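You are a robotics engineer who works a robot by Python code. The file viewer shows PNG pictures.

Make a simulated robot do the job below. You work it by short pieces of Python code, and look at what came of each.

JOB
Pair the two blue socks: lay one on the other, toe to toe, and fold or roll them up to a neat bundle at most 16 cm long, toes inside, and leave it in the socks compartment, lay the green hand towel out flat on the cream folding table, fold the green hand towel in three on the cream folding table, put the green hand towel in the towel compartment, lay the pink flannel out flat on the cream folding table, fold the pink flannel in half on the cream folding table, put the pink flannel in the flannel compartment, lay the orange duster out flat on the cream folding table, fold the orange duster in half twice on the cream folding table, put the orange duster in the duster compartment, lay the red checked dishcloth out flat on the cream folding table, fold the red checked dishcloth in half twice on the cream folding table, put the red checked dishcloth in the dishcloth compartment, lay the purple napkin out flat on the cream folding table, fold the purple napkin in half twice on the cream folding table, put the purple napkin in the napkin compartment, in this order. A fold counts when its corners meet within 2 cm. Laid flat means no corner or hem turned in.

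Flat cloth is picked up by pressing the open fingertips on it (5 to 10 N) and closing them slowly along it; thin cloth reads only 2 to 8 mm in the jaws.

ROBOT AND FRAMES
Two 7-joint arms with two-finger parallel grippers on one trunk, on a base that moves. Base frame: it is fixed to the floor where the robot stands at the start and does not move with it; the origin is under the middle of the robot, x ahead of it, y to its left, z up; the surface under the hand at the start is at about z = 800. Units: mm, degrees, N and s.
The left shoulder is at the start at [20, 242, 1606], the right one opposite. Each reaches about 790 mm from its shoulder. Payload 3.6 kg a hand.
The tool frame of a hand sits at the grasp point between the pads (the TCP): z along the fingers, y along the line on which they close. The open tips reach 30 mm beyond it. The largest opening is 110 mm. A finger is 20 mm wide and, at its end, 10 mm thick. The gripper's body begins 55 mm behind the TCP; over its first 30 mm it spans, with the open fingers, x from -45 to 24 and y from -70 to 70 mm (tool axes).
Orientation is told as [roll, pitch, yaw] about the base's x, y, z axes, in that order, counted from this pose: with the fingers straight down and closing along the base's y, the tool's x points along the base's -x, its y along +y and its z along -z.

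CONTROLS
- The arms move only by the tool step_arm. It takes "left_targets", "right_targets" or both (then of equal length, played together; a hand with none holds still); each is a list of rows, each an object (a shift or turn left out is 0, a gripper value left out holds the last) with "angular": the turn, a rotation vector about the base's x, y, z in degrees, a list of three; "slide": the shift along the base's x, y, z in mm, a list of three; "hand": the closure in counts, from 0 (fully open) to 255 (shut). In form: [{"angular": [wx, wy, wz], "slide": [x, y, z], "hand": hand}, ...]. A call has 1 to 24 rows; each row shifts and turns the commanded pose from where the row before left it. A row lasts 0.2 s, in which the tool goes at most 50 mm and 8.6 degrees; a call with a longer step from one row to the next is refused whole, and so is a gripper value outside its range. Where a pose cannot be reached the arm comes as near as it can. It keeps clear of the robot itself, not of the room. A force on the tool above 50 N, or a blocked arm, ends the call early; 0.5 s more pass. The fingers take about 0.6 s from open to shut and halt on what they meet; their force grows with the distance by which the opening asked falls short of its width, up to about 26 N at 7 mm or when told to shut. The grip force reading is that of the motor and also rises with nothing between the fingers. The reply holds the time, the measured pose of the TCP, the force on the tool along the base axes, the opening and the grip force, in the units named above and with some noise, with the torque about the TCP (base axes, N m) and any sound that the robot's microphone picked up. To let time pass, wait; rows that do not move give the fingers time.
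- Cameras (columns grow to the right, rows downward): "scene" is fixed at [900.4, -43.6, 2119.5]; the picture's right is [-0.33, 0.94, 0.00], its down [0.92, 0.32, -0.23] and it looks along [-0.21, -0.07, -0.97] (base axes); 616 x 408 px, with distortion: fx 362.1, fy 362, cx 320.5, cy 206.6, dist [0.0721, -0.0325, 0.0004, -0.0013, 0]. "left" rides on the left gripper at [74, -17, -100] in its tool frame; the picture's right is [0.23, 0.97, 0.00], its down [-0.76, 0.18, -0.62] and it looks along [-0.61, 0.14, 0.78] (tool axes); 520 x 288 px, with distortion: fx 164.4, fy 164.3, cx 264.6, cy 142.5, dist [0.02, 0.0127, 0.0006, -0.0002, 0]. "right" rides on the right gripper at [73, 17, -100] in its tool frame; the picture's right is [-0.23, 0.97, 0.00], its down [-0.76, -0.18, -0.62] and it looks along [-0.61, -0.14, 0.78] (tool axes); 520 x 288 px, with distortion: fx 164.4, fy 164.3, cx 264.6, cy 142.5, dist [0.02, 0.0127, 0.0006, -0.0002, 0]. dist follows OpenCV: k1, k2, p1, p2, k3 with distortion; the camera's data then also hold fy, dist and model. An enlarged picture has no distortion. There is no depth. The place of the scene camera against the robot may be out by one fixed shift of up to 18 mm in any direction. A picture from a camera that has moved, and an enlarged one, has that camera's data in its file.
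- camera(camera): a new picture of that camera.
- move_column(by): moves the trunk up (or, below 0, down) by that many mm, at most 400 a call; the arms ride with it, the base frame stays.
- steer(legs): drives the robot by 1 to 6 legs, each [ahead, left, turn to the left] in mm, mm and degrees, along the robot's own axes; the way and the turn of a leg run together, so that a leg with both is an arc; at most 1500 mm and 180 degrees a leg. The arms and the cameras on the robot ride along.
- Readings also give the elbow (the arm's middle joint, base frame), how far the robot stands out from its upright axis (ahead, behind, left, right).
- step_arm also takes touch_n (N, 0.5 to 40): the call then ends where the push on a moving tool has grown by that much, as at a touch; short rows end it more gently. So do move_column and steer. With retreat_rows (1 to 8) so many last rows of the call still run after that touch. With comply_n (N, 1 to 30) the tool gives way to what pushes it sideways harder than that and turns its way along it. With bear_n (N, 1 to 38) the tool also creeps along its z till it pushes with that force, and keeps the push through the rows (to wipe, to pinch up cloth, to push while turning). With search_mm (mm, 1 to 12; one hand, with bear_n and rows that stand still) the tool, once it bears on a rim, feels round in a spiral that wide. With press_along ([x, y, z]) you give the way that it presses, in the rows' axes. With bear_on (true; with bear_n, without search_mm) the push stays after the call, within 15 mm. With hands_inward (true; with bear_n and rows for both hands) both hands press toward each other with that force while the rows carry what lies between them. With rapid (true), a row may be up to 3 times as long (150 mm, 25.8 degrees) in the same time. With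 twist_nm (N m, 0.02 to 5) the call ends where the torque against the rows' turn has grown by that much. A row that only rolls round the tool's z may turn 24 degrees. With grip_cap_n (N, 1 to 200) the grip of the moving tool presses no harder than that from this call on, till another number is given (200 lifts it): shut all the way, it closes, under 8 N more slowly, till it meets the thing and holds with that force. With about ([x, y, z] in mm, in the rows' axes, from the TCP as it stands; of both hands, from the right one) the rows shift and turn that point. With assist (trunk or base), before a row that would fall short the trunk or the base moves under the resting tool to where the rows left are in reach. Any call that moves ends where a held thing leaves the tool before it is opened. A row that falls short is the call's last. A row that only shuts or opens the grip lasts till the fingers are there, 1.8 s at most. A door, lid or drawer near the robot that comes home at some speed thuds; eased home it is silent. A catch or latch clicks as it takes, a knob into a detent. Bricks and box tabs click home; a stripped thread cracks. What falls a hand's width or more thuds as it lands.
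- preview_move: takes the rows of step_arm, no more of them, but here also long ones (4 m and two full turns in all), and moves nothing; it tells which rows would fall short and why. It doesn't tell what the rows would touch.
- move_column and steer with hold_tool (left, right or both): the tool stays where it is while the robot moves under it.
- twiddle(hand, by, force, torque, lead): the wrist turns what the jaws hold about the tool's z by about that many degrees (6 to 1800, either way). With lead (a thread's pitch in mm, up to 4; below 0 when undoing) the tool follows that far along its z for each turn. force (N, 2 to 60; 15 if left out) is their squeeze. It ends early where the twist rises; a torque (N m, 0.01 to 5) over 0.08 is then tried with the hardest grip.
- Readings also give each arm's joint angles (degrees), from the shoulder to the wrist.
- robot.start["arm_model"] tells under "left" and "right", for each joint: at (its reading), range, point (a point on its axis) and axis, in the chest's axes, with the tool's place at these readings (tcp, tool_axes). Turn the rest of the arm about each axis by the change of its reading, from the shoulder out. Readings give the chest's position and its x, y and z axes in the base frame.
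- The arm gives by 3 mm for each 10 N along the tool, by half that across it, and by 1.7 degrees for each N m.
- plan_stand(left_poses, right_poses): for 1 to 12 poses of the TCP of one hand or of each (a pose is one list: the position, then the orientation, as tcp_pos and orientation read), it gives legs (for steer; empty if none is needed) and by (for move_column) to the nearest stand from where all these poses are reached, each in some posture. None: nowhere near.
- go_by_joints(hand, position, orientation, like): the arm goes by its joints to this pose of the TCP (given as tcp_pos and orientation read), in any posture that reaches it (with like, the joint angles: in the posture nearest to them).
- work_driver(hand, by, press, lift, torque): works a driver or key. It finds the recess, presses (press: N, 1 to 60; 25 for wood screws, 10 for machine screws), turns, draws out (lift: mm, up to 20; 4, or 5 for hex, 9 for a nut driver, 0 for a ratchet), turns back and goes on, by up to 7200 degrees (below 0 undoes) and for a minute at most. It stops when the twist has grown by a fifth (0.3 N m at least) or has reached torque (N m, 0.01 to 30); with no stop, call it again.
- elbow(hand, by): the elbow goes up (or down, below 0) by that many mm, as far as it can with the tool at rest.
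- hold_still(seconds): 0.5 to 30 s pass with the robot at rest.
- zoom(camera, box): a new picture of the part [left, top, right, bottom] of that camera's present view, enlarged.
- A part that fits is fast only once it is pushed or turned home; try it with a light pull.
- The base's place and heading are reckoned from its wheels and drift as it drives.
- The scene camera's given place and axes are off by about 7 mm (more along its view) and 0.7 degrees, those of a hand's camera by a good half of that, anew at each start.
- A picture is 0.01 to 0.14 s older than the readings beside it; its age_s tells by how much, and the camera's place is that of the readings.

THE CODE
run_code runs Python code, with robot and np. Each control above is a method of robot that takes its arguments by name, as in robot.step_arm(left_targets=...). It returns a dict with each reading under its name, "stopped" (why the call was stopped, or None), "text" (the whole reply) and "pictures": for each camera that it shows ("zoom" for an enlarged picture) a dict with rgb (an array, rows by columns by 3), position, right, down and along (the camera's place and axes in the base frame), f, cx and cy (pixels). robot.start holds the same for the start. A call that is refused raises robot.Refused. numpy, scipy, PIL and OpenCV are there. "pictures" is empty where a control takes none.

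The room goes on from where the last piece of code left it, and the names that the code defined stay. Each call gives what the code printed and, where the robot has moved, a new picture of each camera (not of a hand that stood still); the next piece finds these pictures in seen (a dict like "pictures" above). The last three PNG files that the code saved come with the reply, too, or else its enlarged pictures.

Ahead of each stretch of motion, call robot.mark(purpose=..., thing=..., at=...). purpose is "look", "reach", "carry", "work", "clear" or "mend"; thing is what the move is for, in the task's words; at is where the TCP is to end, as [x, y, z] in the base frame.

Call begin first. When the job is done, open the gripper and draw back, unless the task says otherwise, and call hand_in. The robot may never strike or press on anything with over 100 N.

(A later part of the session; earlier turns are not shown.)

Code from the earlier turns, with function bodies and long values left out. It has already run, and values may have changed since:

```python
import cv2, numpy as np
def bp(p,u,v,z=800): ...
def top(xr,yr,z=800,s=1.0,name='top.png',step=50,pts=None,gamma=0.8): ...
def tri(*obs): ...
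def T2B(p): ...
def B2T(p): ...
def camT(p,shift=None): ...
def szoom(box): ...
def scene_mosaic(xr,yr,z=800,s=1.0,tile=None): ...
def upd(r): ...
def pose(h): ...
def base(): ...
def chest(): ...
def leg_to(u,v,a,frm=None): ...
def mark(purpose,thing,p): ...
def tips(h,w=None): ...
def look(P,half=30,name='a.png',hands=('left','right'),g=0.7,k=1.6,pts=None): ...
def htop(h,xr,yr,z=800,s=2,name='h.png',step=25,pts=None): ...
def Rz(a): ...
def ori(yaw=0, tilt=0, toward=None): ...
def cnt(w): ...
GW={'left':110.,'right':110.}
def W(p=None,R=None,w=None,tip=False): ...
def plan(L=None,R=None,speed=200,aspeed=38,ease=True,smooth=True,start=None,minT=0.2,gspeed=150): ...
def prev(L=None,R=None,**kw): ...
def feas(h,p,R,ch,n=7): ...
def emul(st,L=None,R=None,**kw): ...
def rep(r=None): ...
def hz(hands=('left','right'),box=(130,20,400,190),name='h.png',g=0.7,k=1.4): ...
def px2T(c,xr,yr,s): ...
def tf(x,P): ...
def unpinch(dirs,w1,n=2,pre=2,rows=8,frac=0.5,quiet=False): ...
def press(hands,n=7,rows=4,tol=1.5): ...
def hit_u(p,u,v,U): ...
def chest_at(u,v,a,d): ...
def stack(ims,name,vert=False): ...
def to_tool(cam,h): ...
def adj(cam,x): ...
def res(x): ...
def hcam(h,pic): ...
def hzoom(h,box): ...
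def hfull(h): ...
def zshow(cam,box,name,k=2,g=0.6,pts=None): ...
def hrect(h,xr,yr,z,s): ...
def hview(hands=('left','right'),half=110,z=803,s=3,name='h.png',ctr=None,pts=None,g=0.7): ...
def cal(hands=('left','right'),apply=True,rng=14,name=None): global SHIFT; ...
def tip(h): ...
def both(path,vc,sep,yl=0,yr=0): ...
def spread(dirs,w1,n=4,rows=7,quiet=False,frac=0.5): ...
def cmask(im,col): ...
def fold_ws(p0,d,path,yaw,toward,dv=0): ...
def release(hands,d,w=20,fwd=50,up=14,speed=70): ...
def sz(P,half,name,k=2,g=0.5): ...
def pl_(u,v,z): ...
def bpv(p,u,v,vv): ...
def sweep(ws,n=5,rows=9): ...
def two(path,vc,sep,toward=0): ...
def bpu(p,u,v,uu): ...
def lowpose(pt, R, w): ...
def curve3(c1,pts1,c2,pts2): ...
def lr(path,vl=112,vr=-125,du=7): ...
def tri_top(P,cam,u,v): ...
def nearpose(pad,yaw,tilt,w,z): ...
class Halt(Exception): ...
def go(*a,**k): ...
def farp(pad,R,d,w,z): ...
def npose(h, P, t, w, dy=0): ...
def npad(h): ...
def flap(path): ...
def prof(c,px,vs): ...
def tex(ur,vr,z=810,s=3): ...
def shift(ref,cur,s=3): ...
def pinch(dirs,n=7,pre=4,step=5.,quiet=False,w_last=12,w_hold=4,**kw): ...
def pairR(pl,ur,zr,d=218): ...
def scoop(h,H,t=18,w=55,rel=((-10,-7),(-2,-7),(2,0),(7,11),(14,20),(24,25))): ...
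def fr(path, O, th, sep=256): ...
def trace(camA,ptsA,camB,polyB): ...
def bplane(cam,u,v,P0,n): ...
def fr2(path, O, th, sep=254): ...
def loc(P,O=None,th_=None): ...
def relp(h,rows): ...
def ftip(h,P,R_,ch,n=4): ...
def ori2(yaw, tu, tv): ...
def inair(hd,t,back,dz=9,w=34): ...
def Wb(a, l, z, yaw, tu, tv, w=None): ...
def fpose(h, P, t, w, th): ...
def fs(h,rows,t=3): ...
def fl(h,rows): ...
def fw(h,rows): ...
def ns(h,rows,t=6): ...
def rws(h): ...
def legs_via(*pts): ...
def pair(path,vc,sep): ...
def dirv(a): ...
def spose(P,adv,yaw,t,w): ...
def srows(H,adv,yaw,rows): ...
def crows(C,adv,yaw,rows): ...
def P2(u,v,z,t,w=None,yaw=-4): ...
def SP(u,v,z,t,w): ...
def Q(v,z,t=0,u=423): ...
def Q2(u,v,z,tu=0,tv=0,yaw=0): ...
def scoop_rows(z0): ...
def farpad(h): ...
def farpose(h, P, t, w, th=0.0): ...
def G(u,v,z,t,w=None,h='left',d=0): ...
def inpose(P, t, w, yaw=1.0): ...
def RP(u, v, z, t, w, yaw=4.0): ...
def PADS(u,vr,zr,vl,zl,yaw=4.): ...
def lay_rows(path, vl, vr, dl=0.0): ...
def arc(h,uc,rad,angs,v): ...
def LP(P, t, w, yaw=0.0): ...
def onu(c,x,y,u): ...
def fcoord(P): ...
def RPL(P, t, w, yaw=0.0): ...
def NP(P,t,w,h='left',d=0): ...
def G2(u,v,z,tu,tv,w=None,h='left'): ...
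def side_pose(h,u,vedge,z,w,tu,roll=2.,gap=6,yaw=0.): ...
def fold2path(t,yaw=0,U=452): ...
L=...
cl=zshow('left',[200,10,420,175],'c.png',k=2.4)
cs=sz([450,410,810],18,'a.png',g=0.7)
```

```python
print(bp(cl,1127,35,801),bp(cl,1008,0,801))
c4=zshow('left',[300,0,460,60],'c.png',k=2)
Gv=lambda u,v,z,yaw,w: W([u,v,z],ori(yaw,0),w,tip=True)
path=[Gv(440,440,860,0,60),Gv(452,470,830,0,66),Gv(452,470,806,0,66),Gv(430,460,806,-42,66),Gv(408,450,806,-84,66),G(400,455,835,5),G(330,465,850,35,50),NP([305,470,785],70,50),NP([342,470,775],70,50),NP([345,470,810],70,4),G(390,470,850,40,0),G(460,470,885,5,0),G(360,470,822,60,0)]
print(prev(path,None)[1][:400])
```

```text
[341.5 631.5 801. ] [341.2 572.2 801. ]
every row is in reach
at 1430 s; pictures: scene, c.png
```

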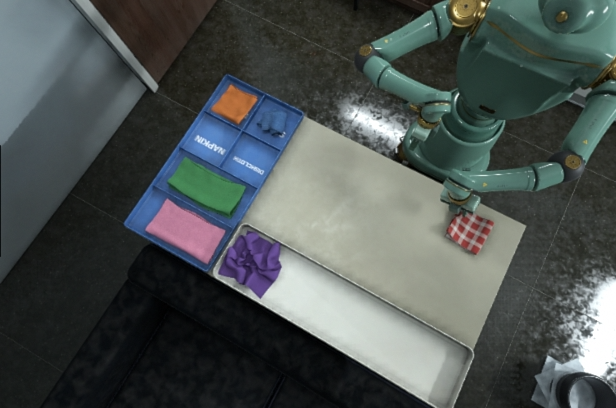

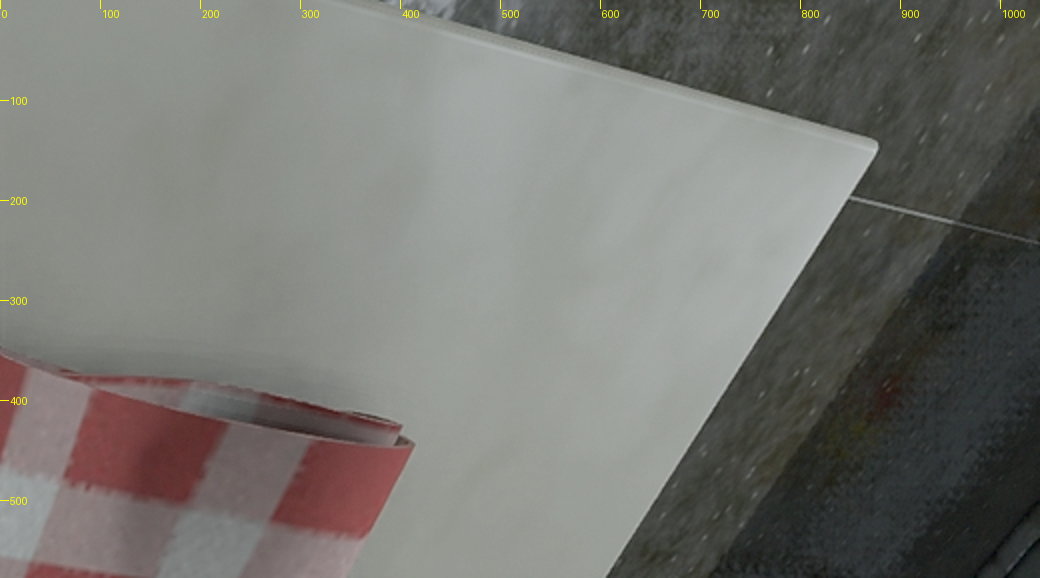

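```python
L=[W([442,440,858],ori(-2,8,90),44,tip=True),Gv(452,461,838,0,50),Gv(452,462,811,0,50)]
mark('mend','red checked dishcloth',Gv(403,455,806,-84,50)[0])
go(L,None,speed=110,quiet=True)
r=press(['left'],n=3.5);rep(r);print(tip('left'))
top((340,600),(320,620),802,3.2,'b.png')
p0=tip('left');N=12
d=np.array([403,455,0])-np.r_[p0[:2],0]
rows=[{'slide':[float(x) for x in T2B(d/N)],'angular':[0,0,-84/N]} for i in range(N)]
r=upd(robot.step_arm(left_targets=rows,bear_n=3.5));rep(r);print(tip('left'))
top((300,560),(320,620),802,3.2,'a.png')
cl=zshow('left',[160,0,400,175],'c.png',k=2.2)
```

```text
L [451.2 461.4 834.5] [-0.2  0.2  0.1] w 49.4 gf 0.0 F [-0.8  0.9  4.8] elb [ 233.  652. 1042.] q [  85   20  -80   68  108 -106   80]
R [286.2 147.  929.3] [-10.3   0.1  90.8] w 40.9 gf 0.1 F [-0.2  0.6  0.3] elb [ 167. -118. 1042.] q [  78   46  -65  129  118 -130   31]
t 1434.2 base [-151.6  331.4    0.2] chest [ -75.8  328.1 1130.2] bow 11.7 [-244.0, 519.0]
[451.1 461.3 804.5]
L [403.4 455.4 834.7] [ -0.2  -0.1 -84. ] w 49.4 gf 0.1 F [-0.1 -0.2  4. ] elb [ 220.  678. 1023.] q [  79   25  -74   84  106 -114    9]
R [286.4 146.9 929.2] [-10.3   0.1  90.8] w 40.9 gf 0.0 F [-0.4  0.8 -0.9] elb [ 167. -118. 1042.] q [  78   46  -65  129  118 -130   31]
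t 1437.2 base [-151.6  331.4    0.2] chest [ -75.5  328.  1130.2] bow 11.7 [-244.0, 519.0]
[403.3 455.4 804.7]
at 1437 s; pictures: scene, left, b.png, a.png, c.png
```

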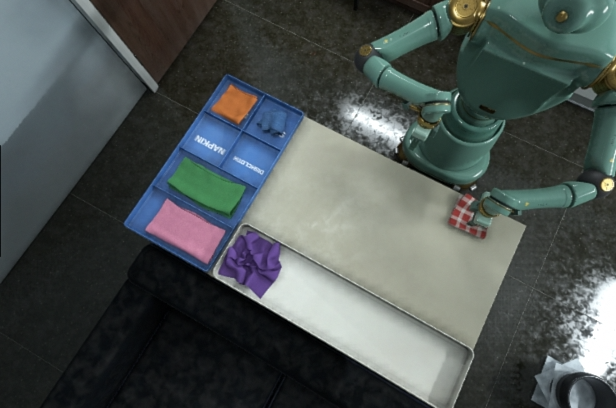

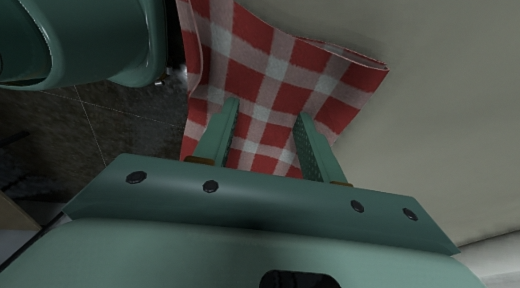

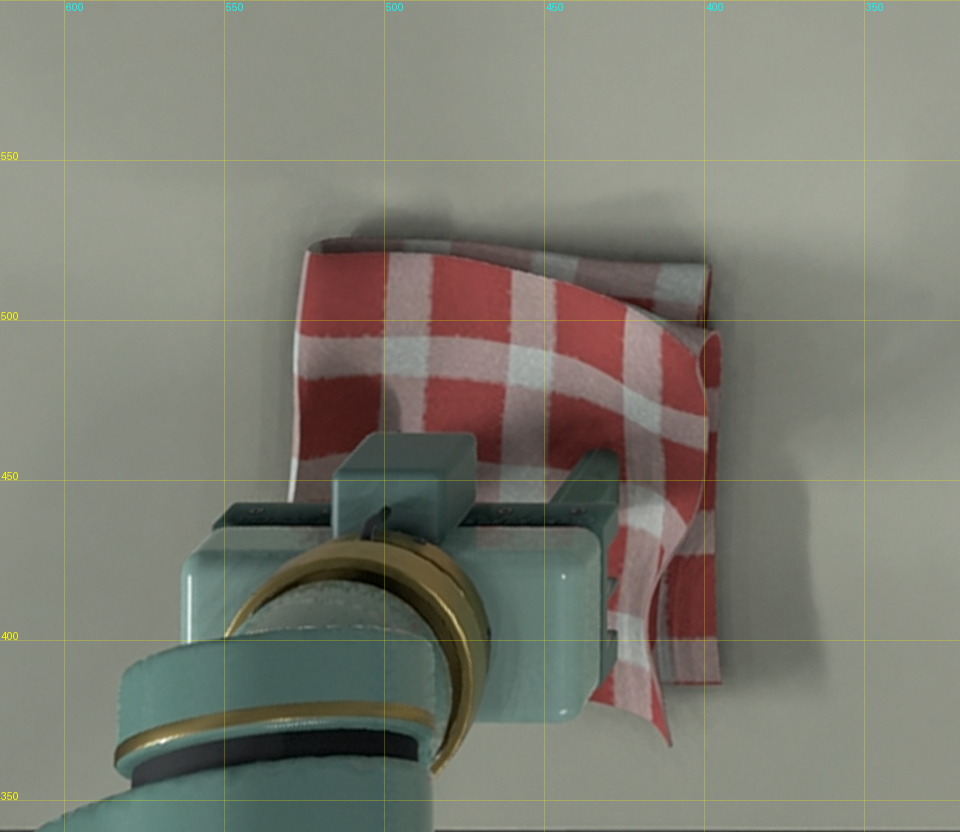

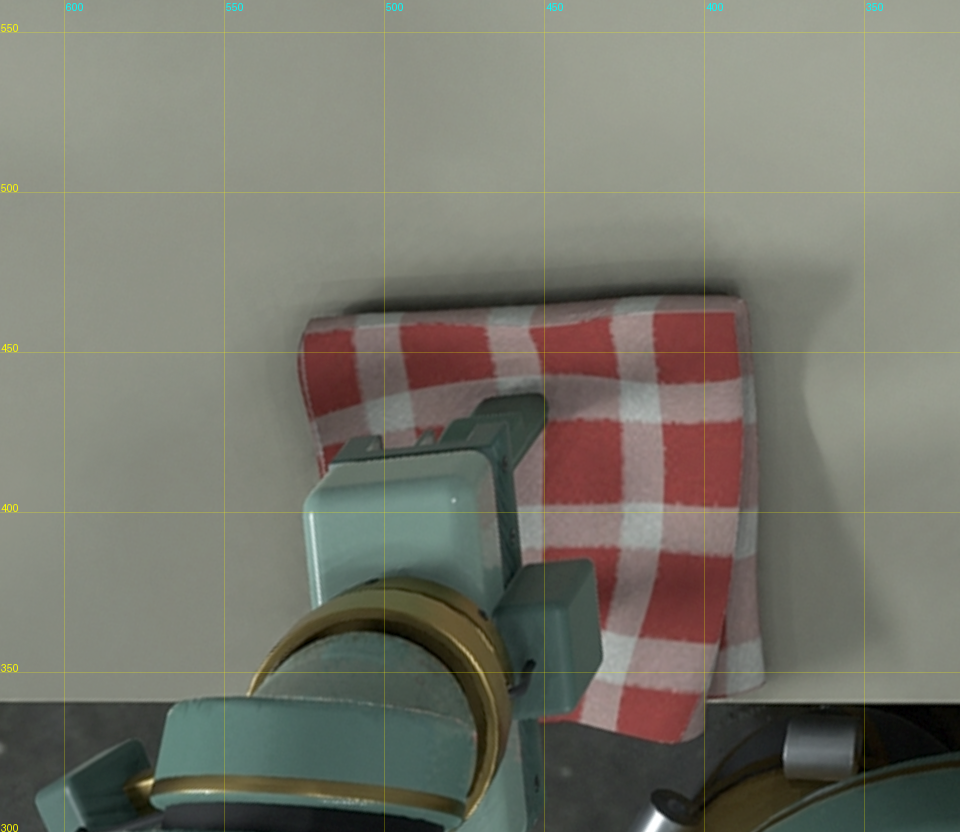

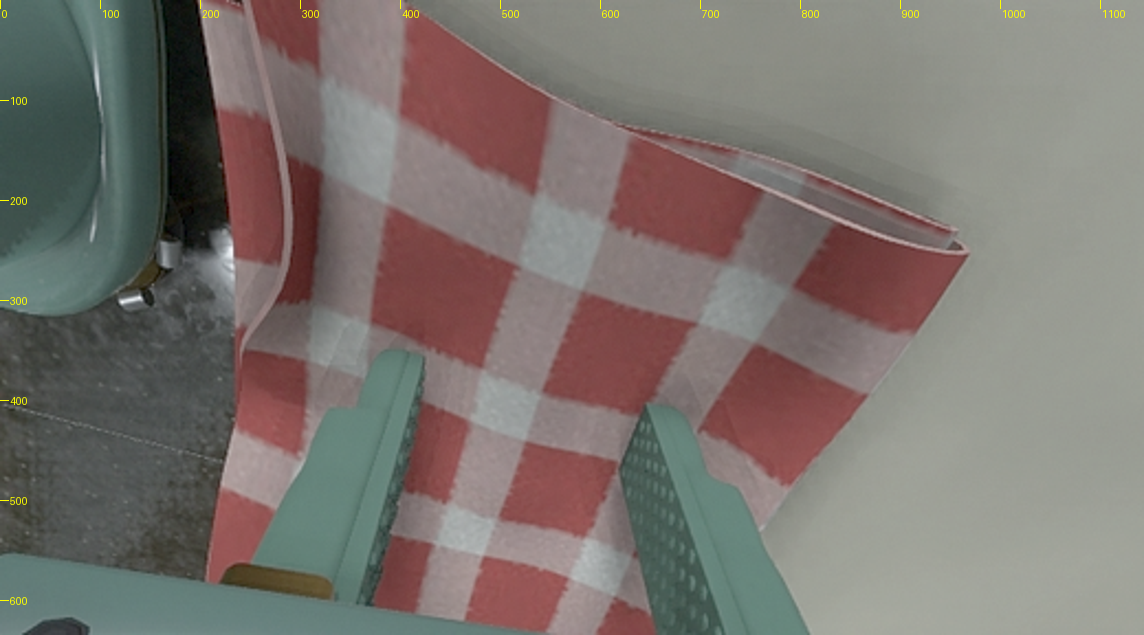

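```python
for z in (802,806): print([bp(cl,*p,z).round(0).tolist() for p in [(203,10),(218,110),(233,255),(238,400),(222,490)]])
r=upd(robot.step_arm(left_targets=[{'slide':[float(x) for x in T2B(np.array([-4.5,0,0]))]}]*2,bear_n=3.5));print(tip('left'))
p=tip('left')
L=[Gv(p[0],p[1],822,-84,50),G(370,462,850,18,52),G(335,468,850,42,54),NP([300,470,800],66,54)]
print(prev(L,None)[1][:200])
mark('mend','red checked dishcloth',L[-1][0])
go(L,None,speed=130)
top((280,540),(320,620),802,3.2,'a.png')
cl=zshow('left',[170,0,400,170],'c.png',k=2.2)
```

```text
[[328.0, 509.0, 802.0], [331.0, 495.0, 802.0], [335.0, 471.0, 802.0], [337.0, 438.0, 802.0], [335.0, 409.0, 802.0]]
[[329.0, 509.0, 806.0], [332.0, 496.0, 806.0], [336.0, 473.0, 806.0], [339.0, 440.0, 806.0], [336.0, 412.0, 806.0]]
[396.2 456.1 805. ]
every row is in reach
L [281.9 467.9 835.8] [ 66.   -0.1 -89.9] w 53.1 gf 0.0 F [ 0.2  0.  -0.3] elb [121. 757. 947.] q [  57   42  -99  134   13 -116   44]
R [286.4 147.1 929.3] [-10.3   0.1  90.8] w 40.9 gf 0.2 F [ 0.  -0.1 -0.2] elb [ 167. -118. 1042.] q [  78   46  -65  129  118 -130   31]
t 1440.6 base [-151.6  331.4    0.2] chest [ -75.5  328.2 1130.2] bow 11.7 [-244.0, 519.0]
at 1441 s; pictures: scene, left, a.png, c.png
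```

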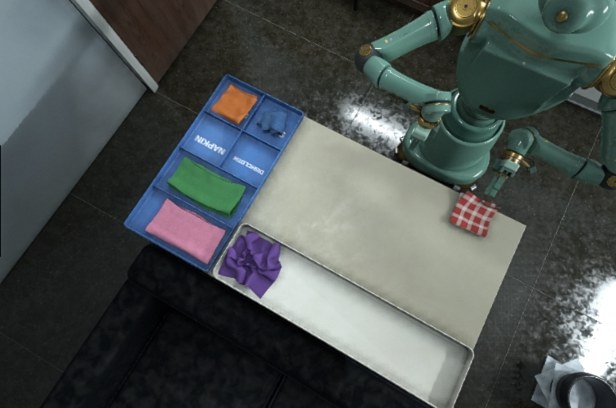

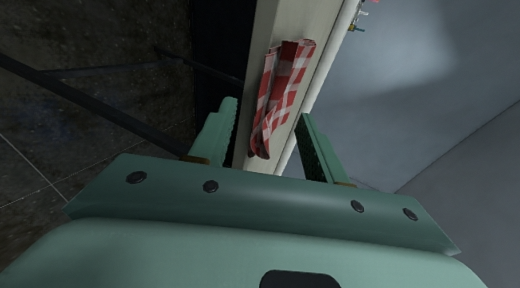

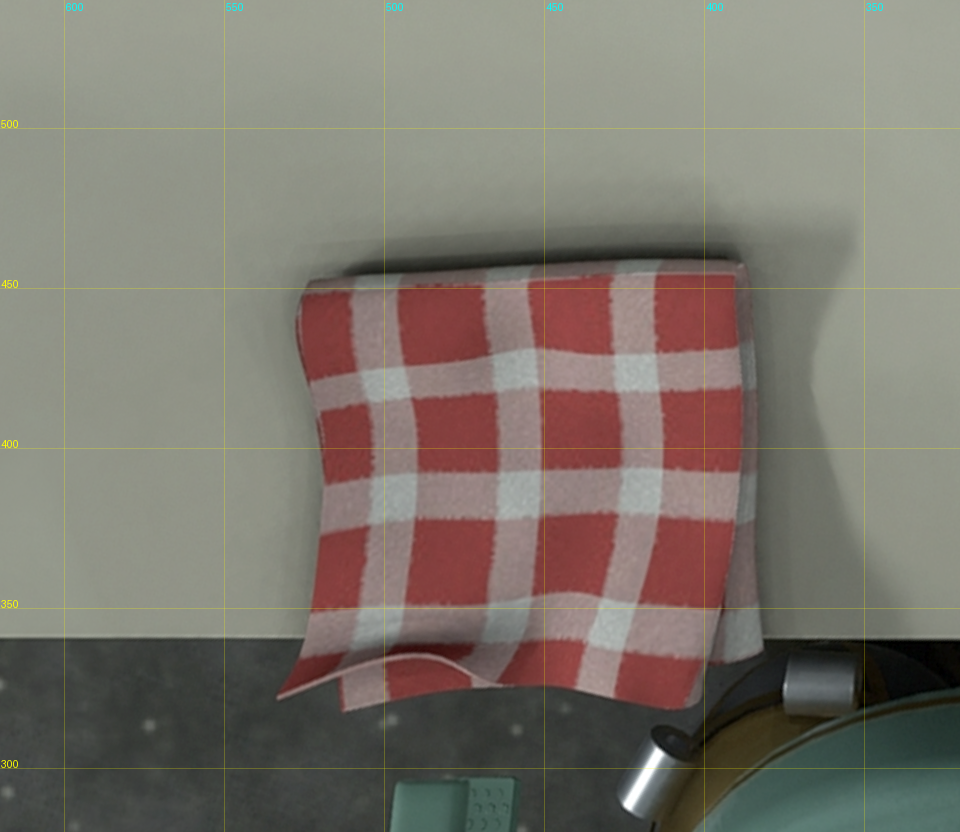

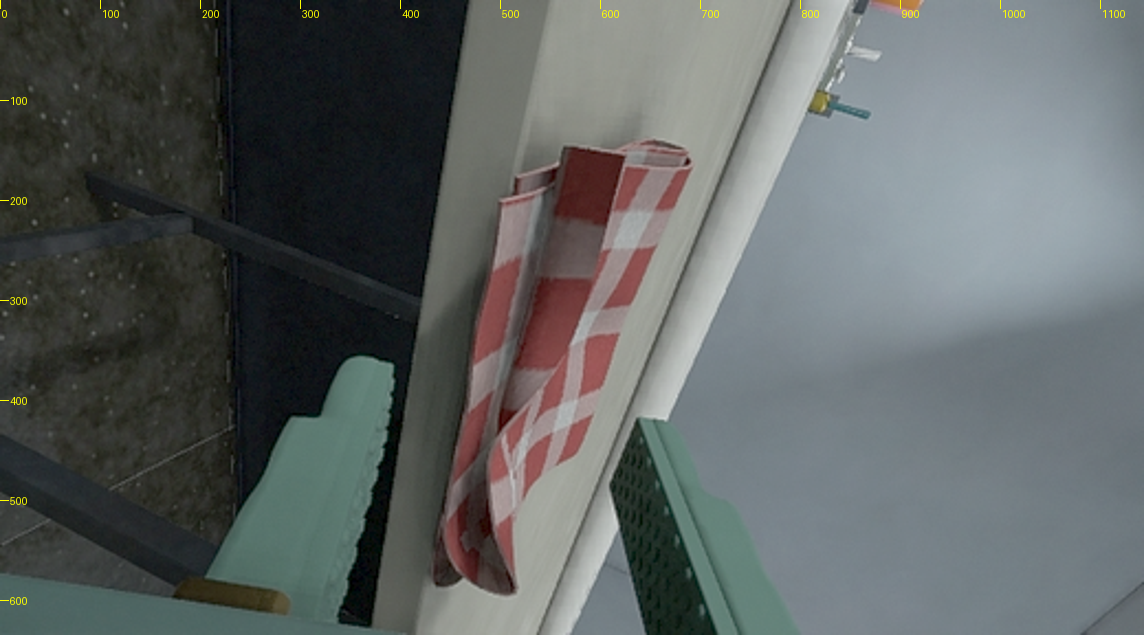

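```python
V=503
L=[NP([318,488,836],62,54),NP([352,V,840],60,54),NP([356,V,829],60,54),NP([346,V,821],60,54),NP([338,V,814],60,54),NP([334,V,805],60,54),NP([333,V,797],60,54)]
print(prev(L,None)[1][:200])
mark('mend','red checked dishcloth',L[-1][0])
go(L[:2],None,speed=100,quiet=True)
go(L[2:],None,speed=45)
top((280,540),(320,620),802,3.2,'a.png')
cl=zshow('left',[190,20,350,150],'c.png',k=2.2)
```

```text
every row is in reach
L [319.  503.6 835.9] [ 60.    0.3 -90. ] w 53.1 gf 0.2 F [0.4 0.1 0.4] elb [122. 786. 983.] q [  64   48  -96  133   20 -102   37]
R [286.4 147.1 929.2] [-10.3   0.1  90.8] w 40.9 gf 0.0 F [-0.5  0.9  0.6] elb [ 167. -118. 1042.] q [  78   46  -65  129  118 -130   31]
t 1443.7 base [-151.6  331.4    0.2] chest [ -75.3  328.1 1129.8] bow 11.7 [-244.0, 519.0]
at 1444 s; pictures: scene, left, a.png, c.png
```

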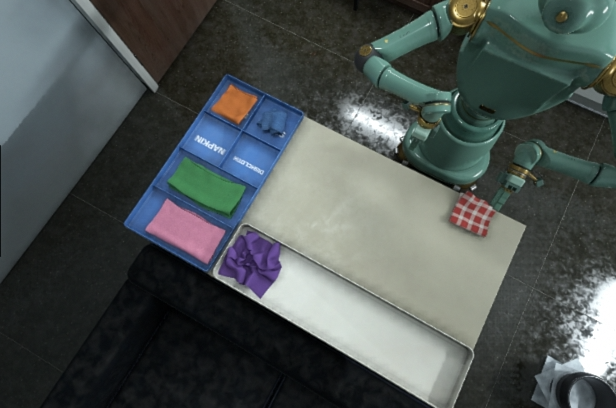

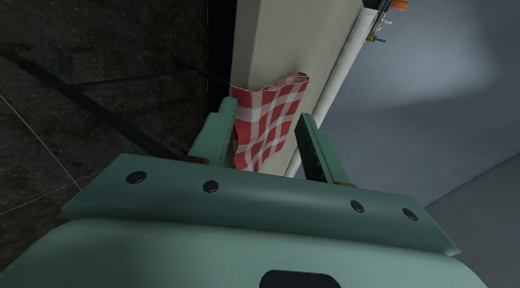

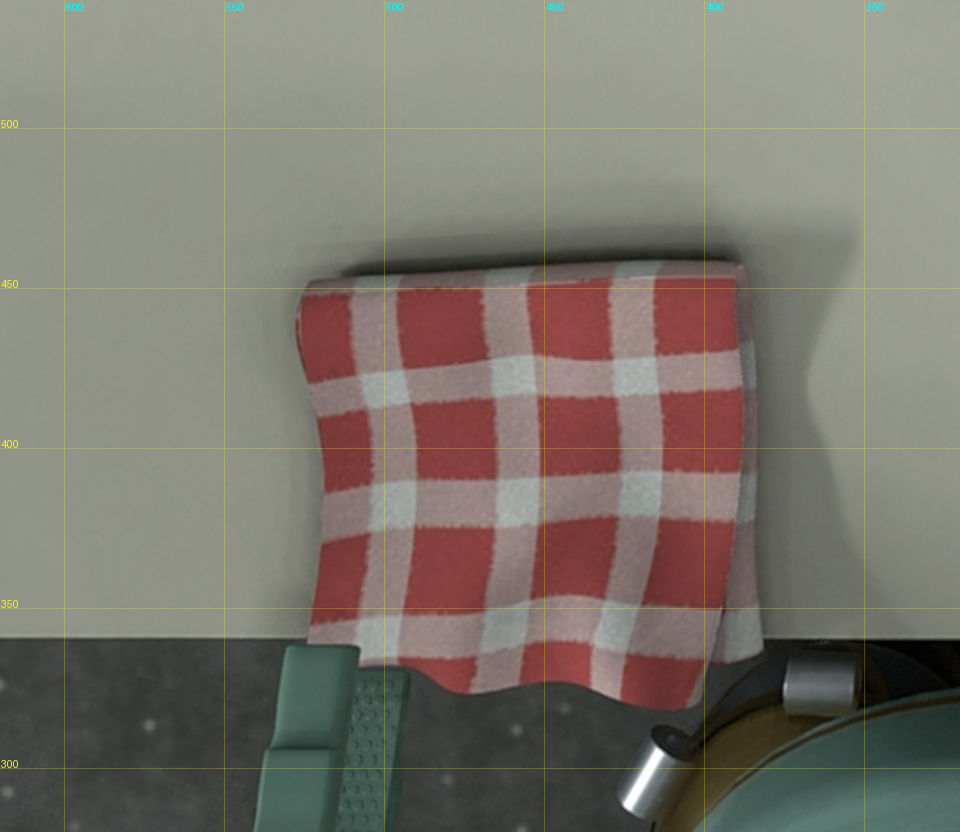

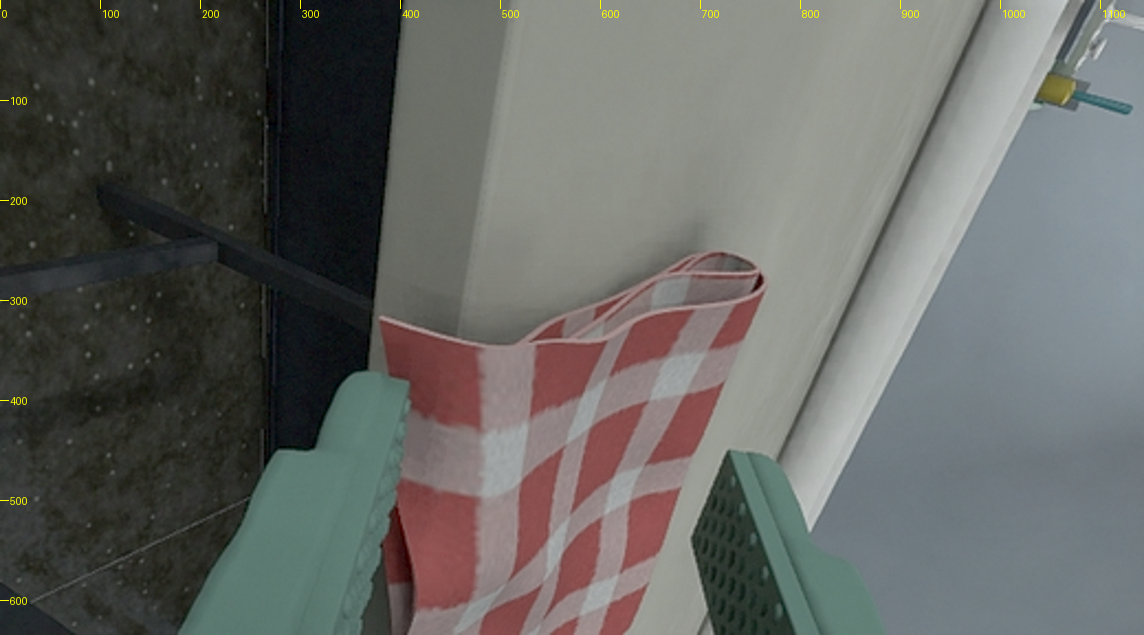

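```python
V=460
L=[NP([322,502,795],61,54),NP([308,480,788],65,52),NP([312,V,783],68,50)]
print(prev(L,None)[1][:200])
go(L,None,speed=70)
top((280,540),(320,620),802,3.2,'a.png')
cl=zshow('left',[190,0,370,150],'c.png',k=2.2)
```

```text
every row is in reach
L [294.1 459.  819.3] [ 68.   0. -90.] w 50.6 gf 0.1 F [0.7 0.4 0. ] elb [120. 744. 939.] q [  56   39  -99  128    8 -113   44]
R [286.4 147.3 929.3] [-10.3   0.1  90.8] w 40.9 gf 0.0 F [-0.4  1.   0.5] elb [ 167. -118. 1042.] q [  78   46  -65  129  118 -130   31]
t 1445.4 base [-151.6  331.4    0.2] chest [ -75.5  328.2 1130. ] bow 11.7 [-244.0, 519.0]
at 1445 s; pictures: scene, left, a.png, c.png
```

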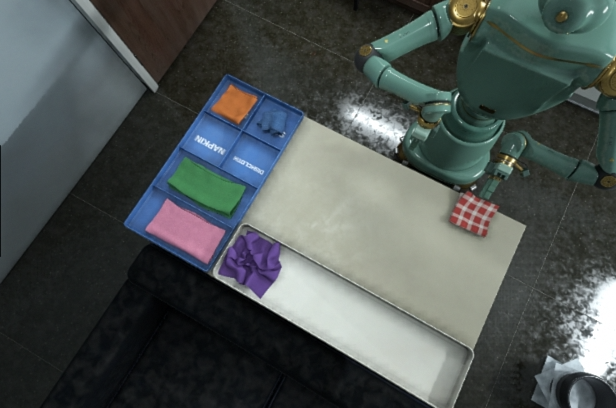

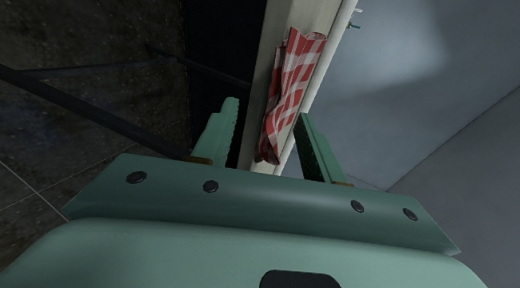

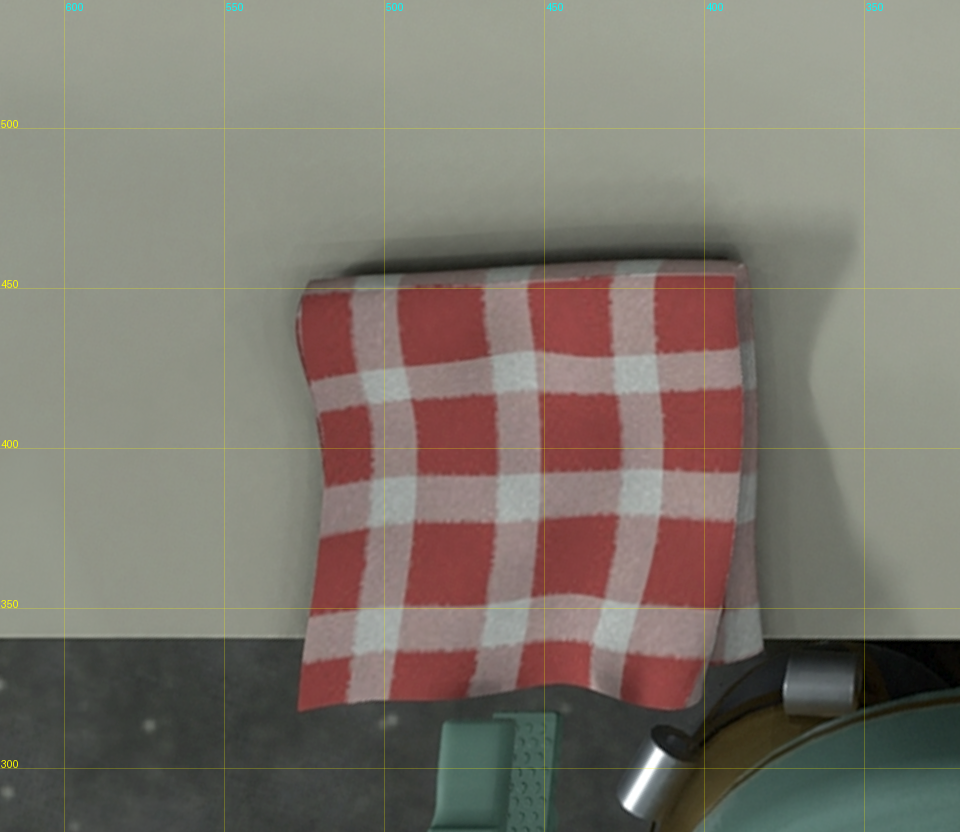

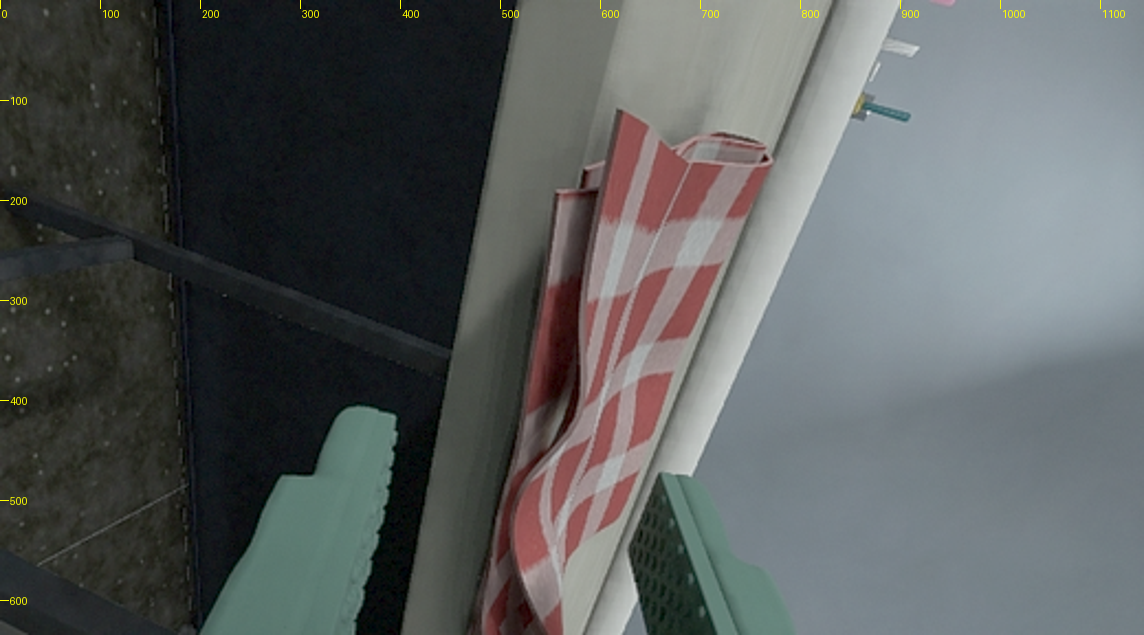

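```python
L=[NP([337,V,786],68,48),NP([338,V,797],68,32),NP([338.5,V,804],68,12)]
mark('mend','red checked dishcloth',L[-1][0])
go(L,None,speed=50,quiet=True)
s=[float(x) for x in T2B(np.array([-0.37,0,-0.93])*3.5)]
r=upd(robot.step_arm(left_targets=[{'hand':255,'slide':s},{'hand':255},{'hand':255}]));GW['left']=0;rep(r)
print(tip('left'))
top((280,540),(320,620),802,3.2,'a.png')
cl=zshow('left',[200,10,360,150],'c.png',k=2.2)
```

```text
L [312.  460.5 816.7] [ 68.1   0.  -89.9] w 2.8 gf 25.6 F [ 1.2 -0.4  2.9] elb [130. 743. 945.] q [  59   39 -100  126    9 -110   44]
R [286.4 147.1 929.2] [-10.3   0.1  90.8] w 40.9 gf 0.0 F [-0.2 -0.4  1.2] elb [ 167. -118. 1042.] q [  78   46  -65  129  118 -130   31]
t 1447.4 base [-151.6  331.4    0.2] chest [ -75.5  328.1 1130.2] bow 11.7 [-244.0, 519.0]
[339.8 460.6 805.5]
at 1447 s; pictures: scene, left, a.png, c.png
```

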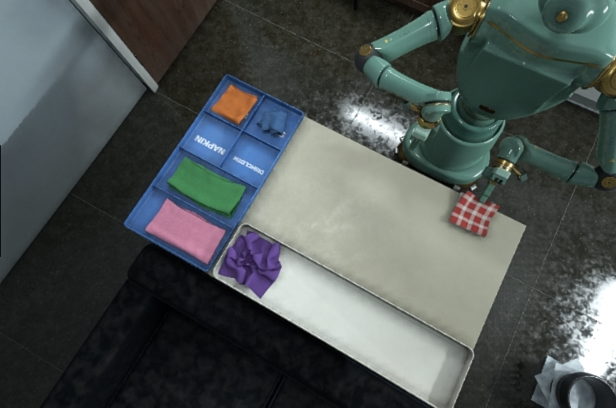

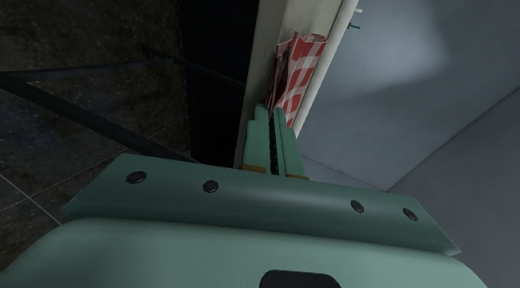

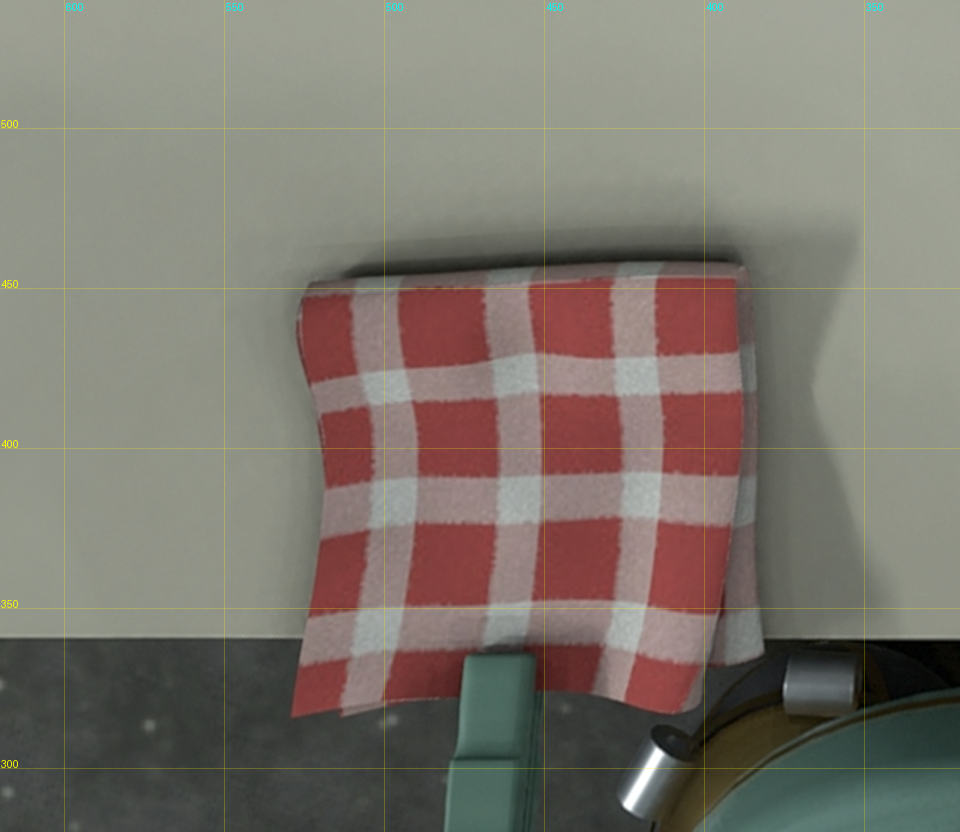

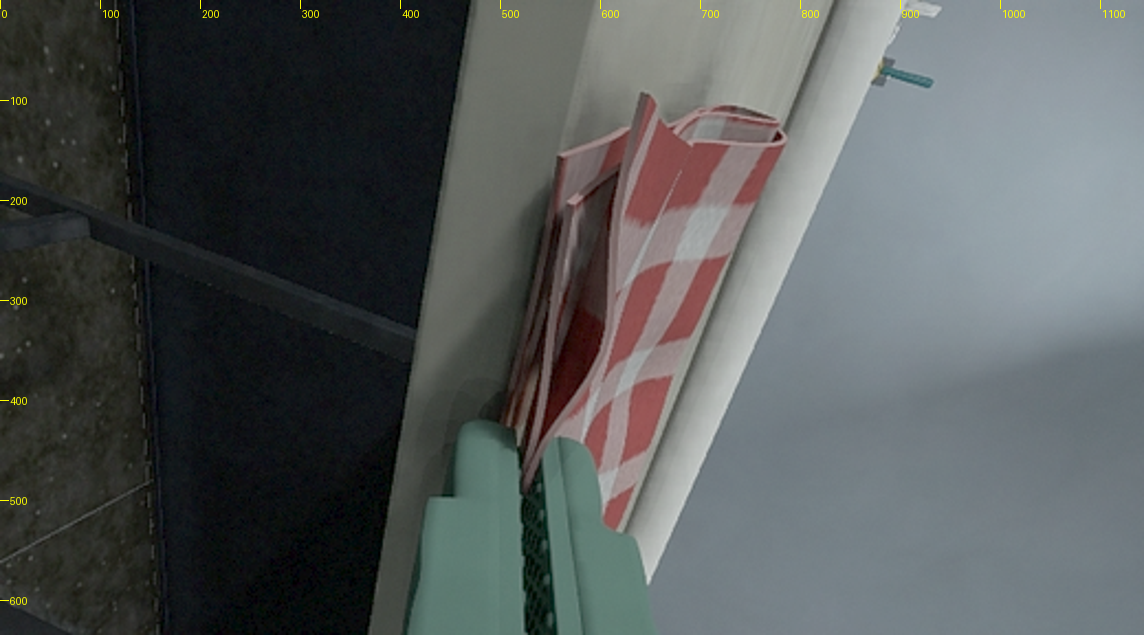

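```python
L=[G(348,460,826,66),G(385,459,862,52),G(437,458,888,32)]
L2=[G(400,457,866,48),G(372,456,840,64)]
print(prev(L+L2,None)[1][:200])
mark('mend','red checked dishcloth',G(357,455,818,74)[0])
try:
    go(L,None,speed=80,quiet=True)
    top((280,540),(320,620),802,3.2,'b.png')
    go(L2,None,speed=70)
except Halt as ex: print('halt',ex)
top((280,540),(320,620),802,3.2,'a.png')
cl=zshow('left',[180,10,360,150],'c.png',k=2.2);print(tip('left'))
```

```text
every row is in reach
L [345.8 455.9 852.6] [ 63.9   0.  -90.2] w 2.7 gf 25.6 F [-0.1  1.3  0.1] elb [152. 742. 965.] q [  64   39  -92  127   21 -107   36]
R [286.4 147.1 929.3] [-10.3   0.1  90.8] w 40.9 gf 0.0 F [ 0.2 -0.5 -0.9] elb [ 167. -118. 1042.] q [  78   46  -65  129  118 -130   31]
t 1452.4 base [-151.6  331.4    0.2] chest [ -75.5  328.1 1130.4] bow 11.7 [-244.0, 519.0]
[372.8 455.8 839.4]
at 1453 s; pictures: scene, left, b.png, a.png, c.png
```

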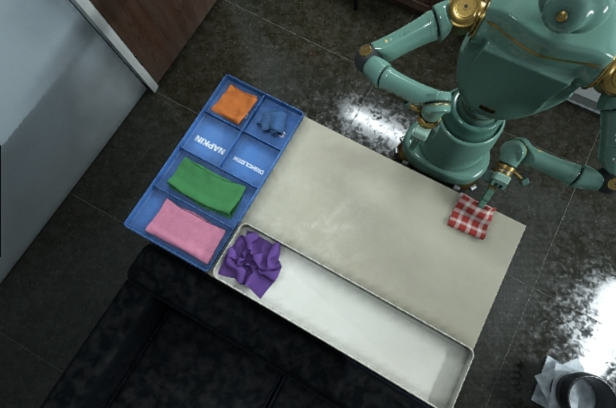

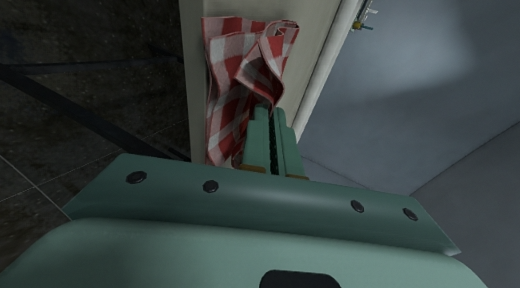

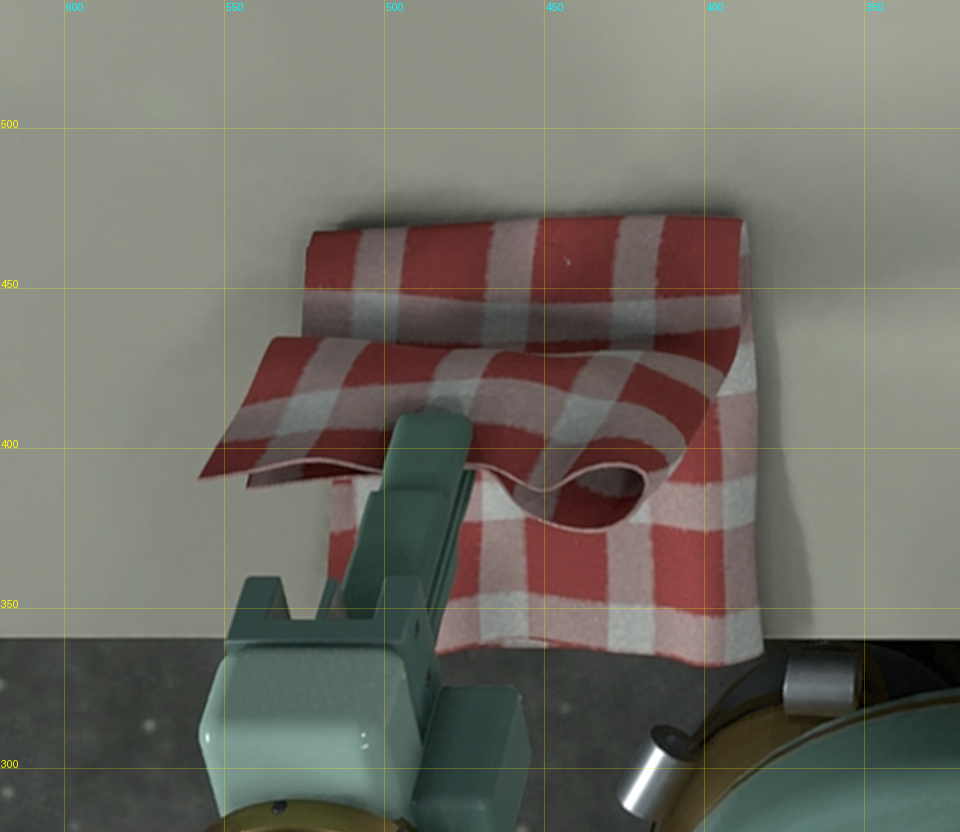

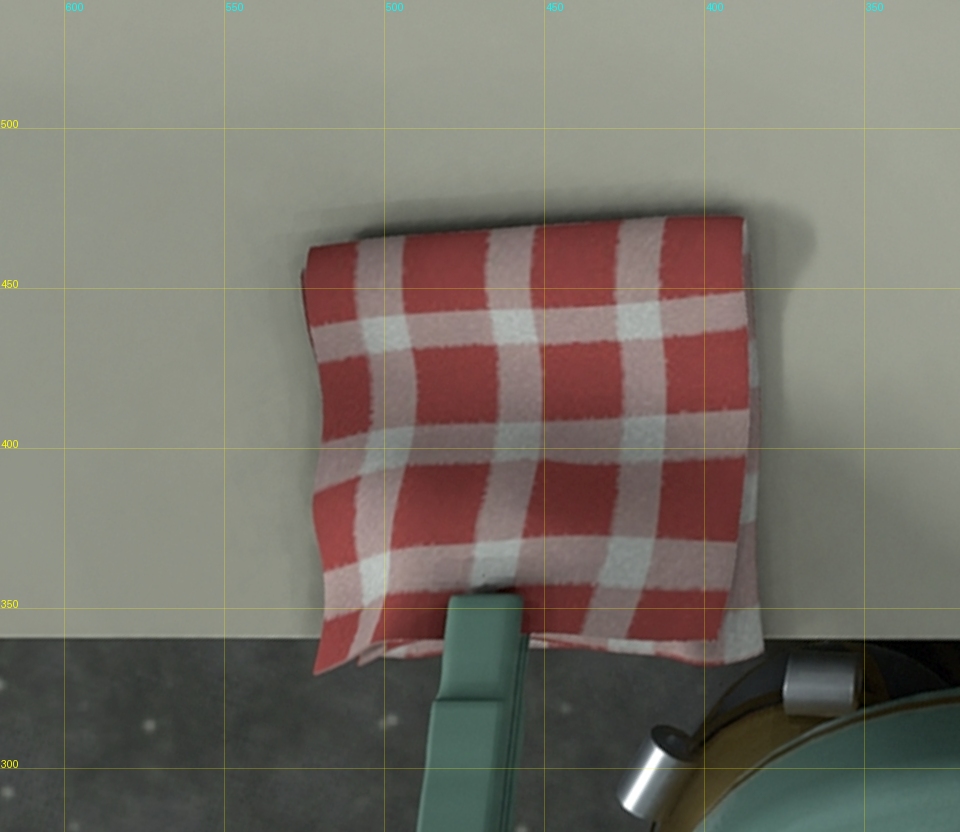

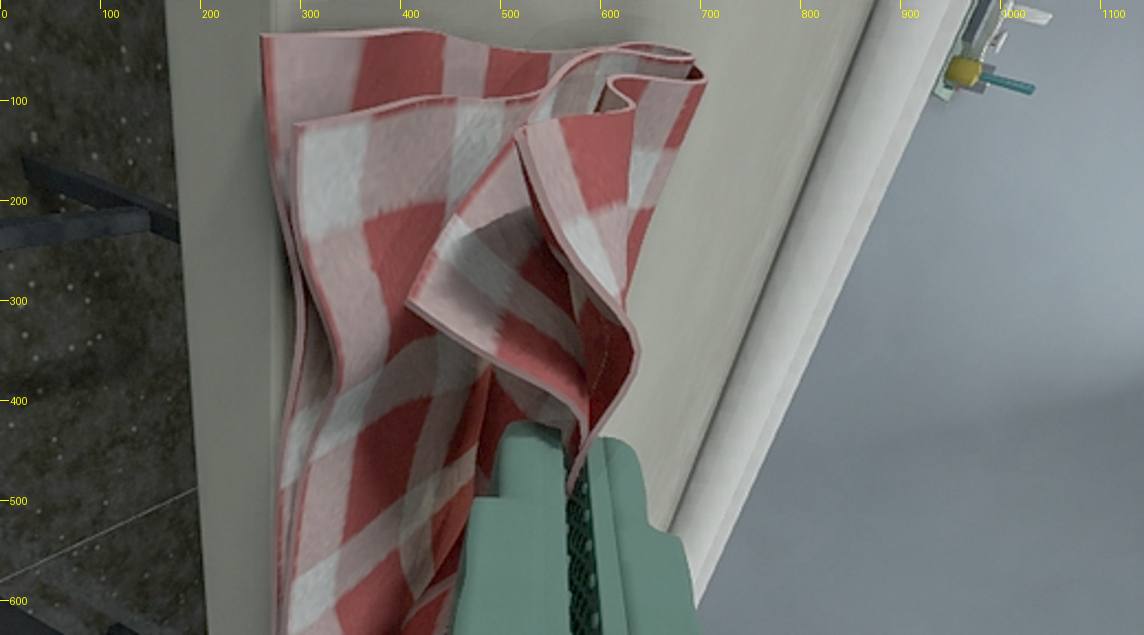

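```python
L=[G(357,456,836,72),G(355.5,455.5,821,76)]
print(prev(L,None)[1][:200])
try: go(L,None,speed=45)
except Halt as ex: print('halt',ex)
top((280,540),(320,620),802,3.2,'a.png')
cl=zshow('left',[200,10,360,150],'c.png',k=2.2);print(tip('left'))
```

```text
every row is in reach
L [325.3 456.5 827.2] [ 76.1  -0.4 -89.8] w 2.7 gf 25.9 F [ 0.2  0.9 -0.7] elb [135. 738. 943.] q [  59   37 -100  122    1 -110   46]
R [286.4 147.2 929.2] [-10.3   0.1  90.8] w 40.9 gf 0.1 F [0.9 0.1 0.2] elb [ 167. -118. 1042.] q [  78   46  -65  128  118 -130   31]
t 1454.6 base [-151.6  331.4    0.2] chest [ -75.8  328.1 1130.7] bow 11.6 [-244.0, 519.0]
[354.4 456.5 820. ]
at 1455 s; pictures: scene, left, a.png, c.png
```

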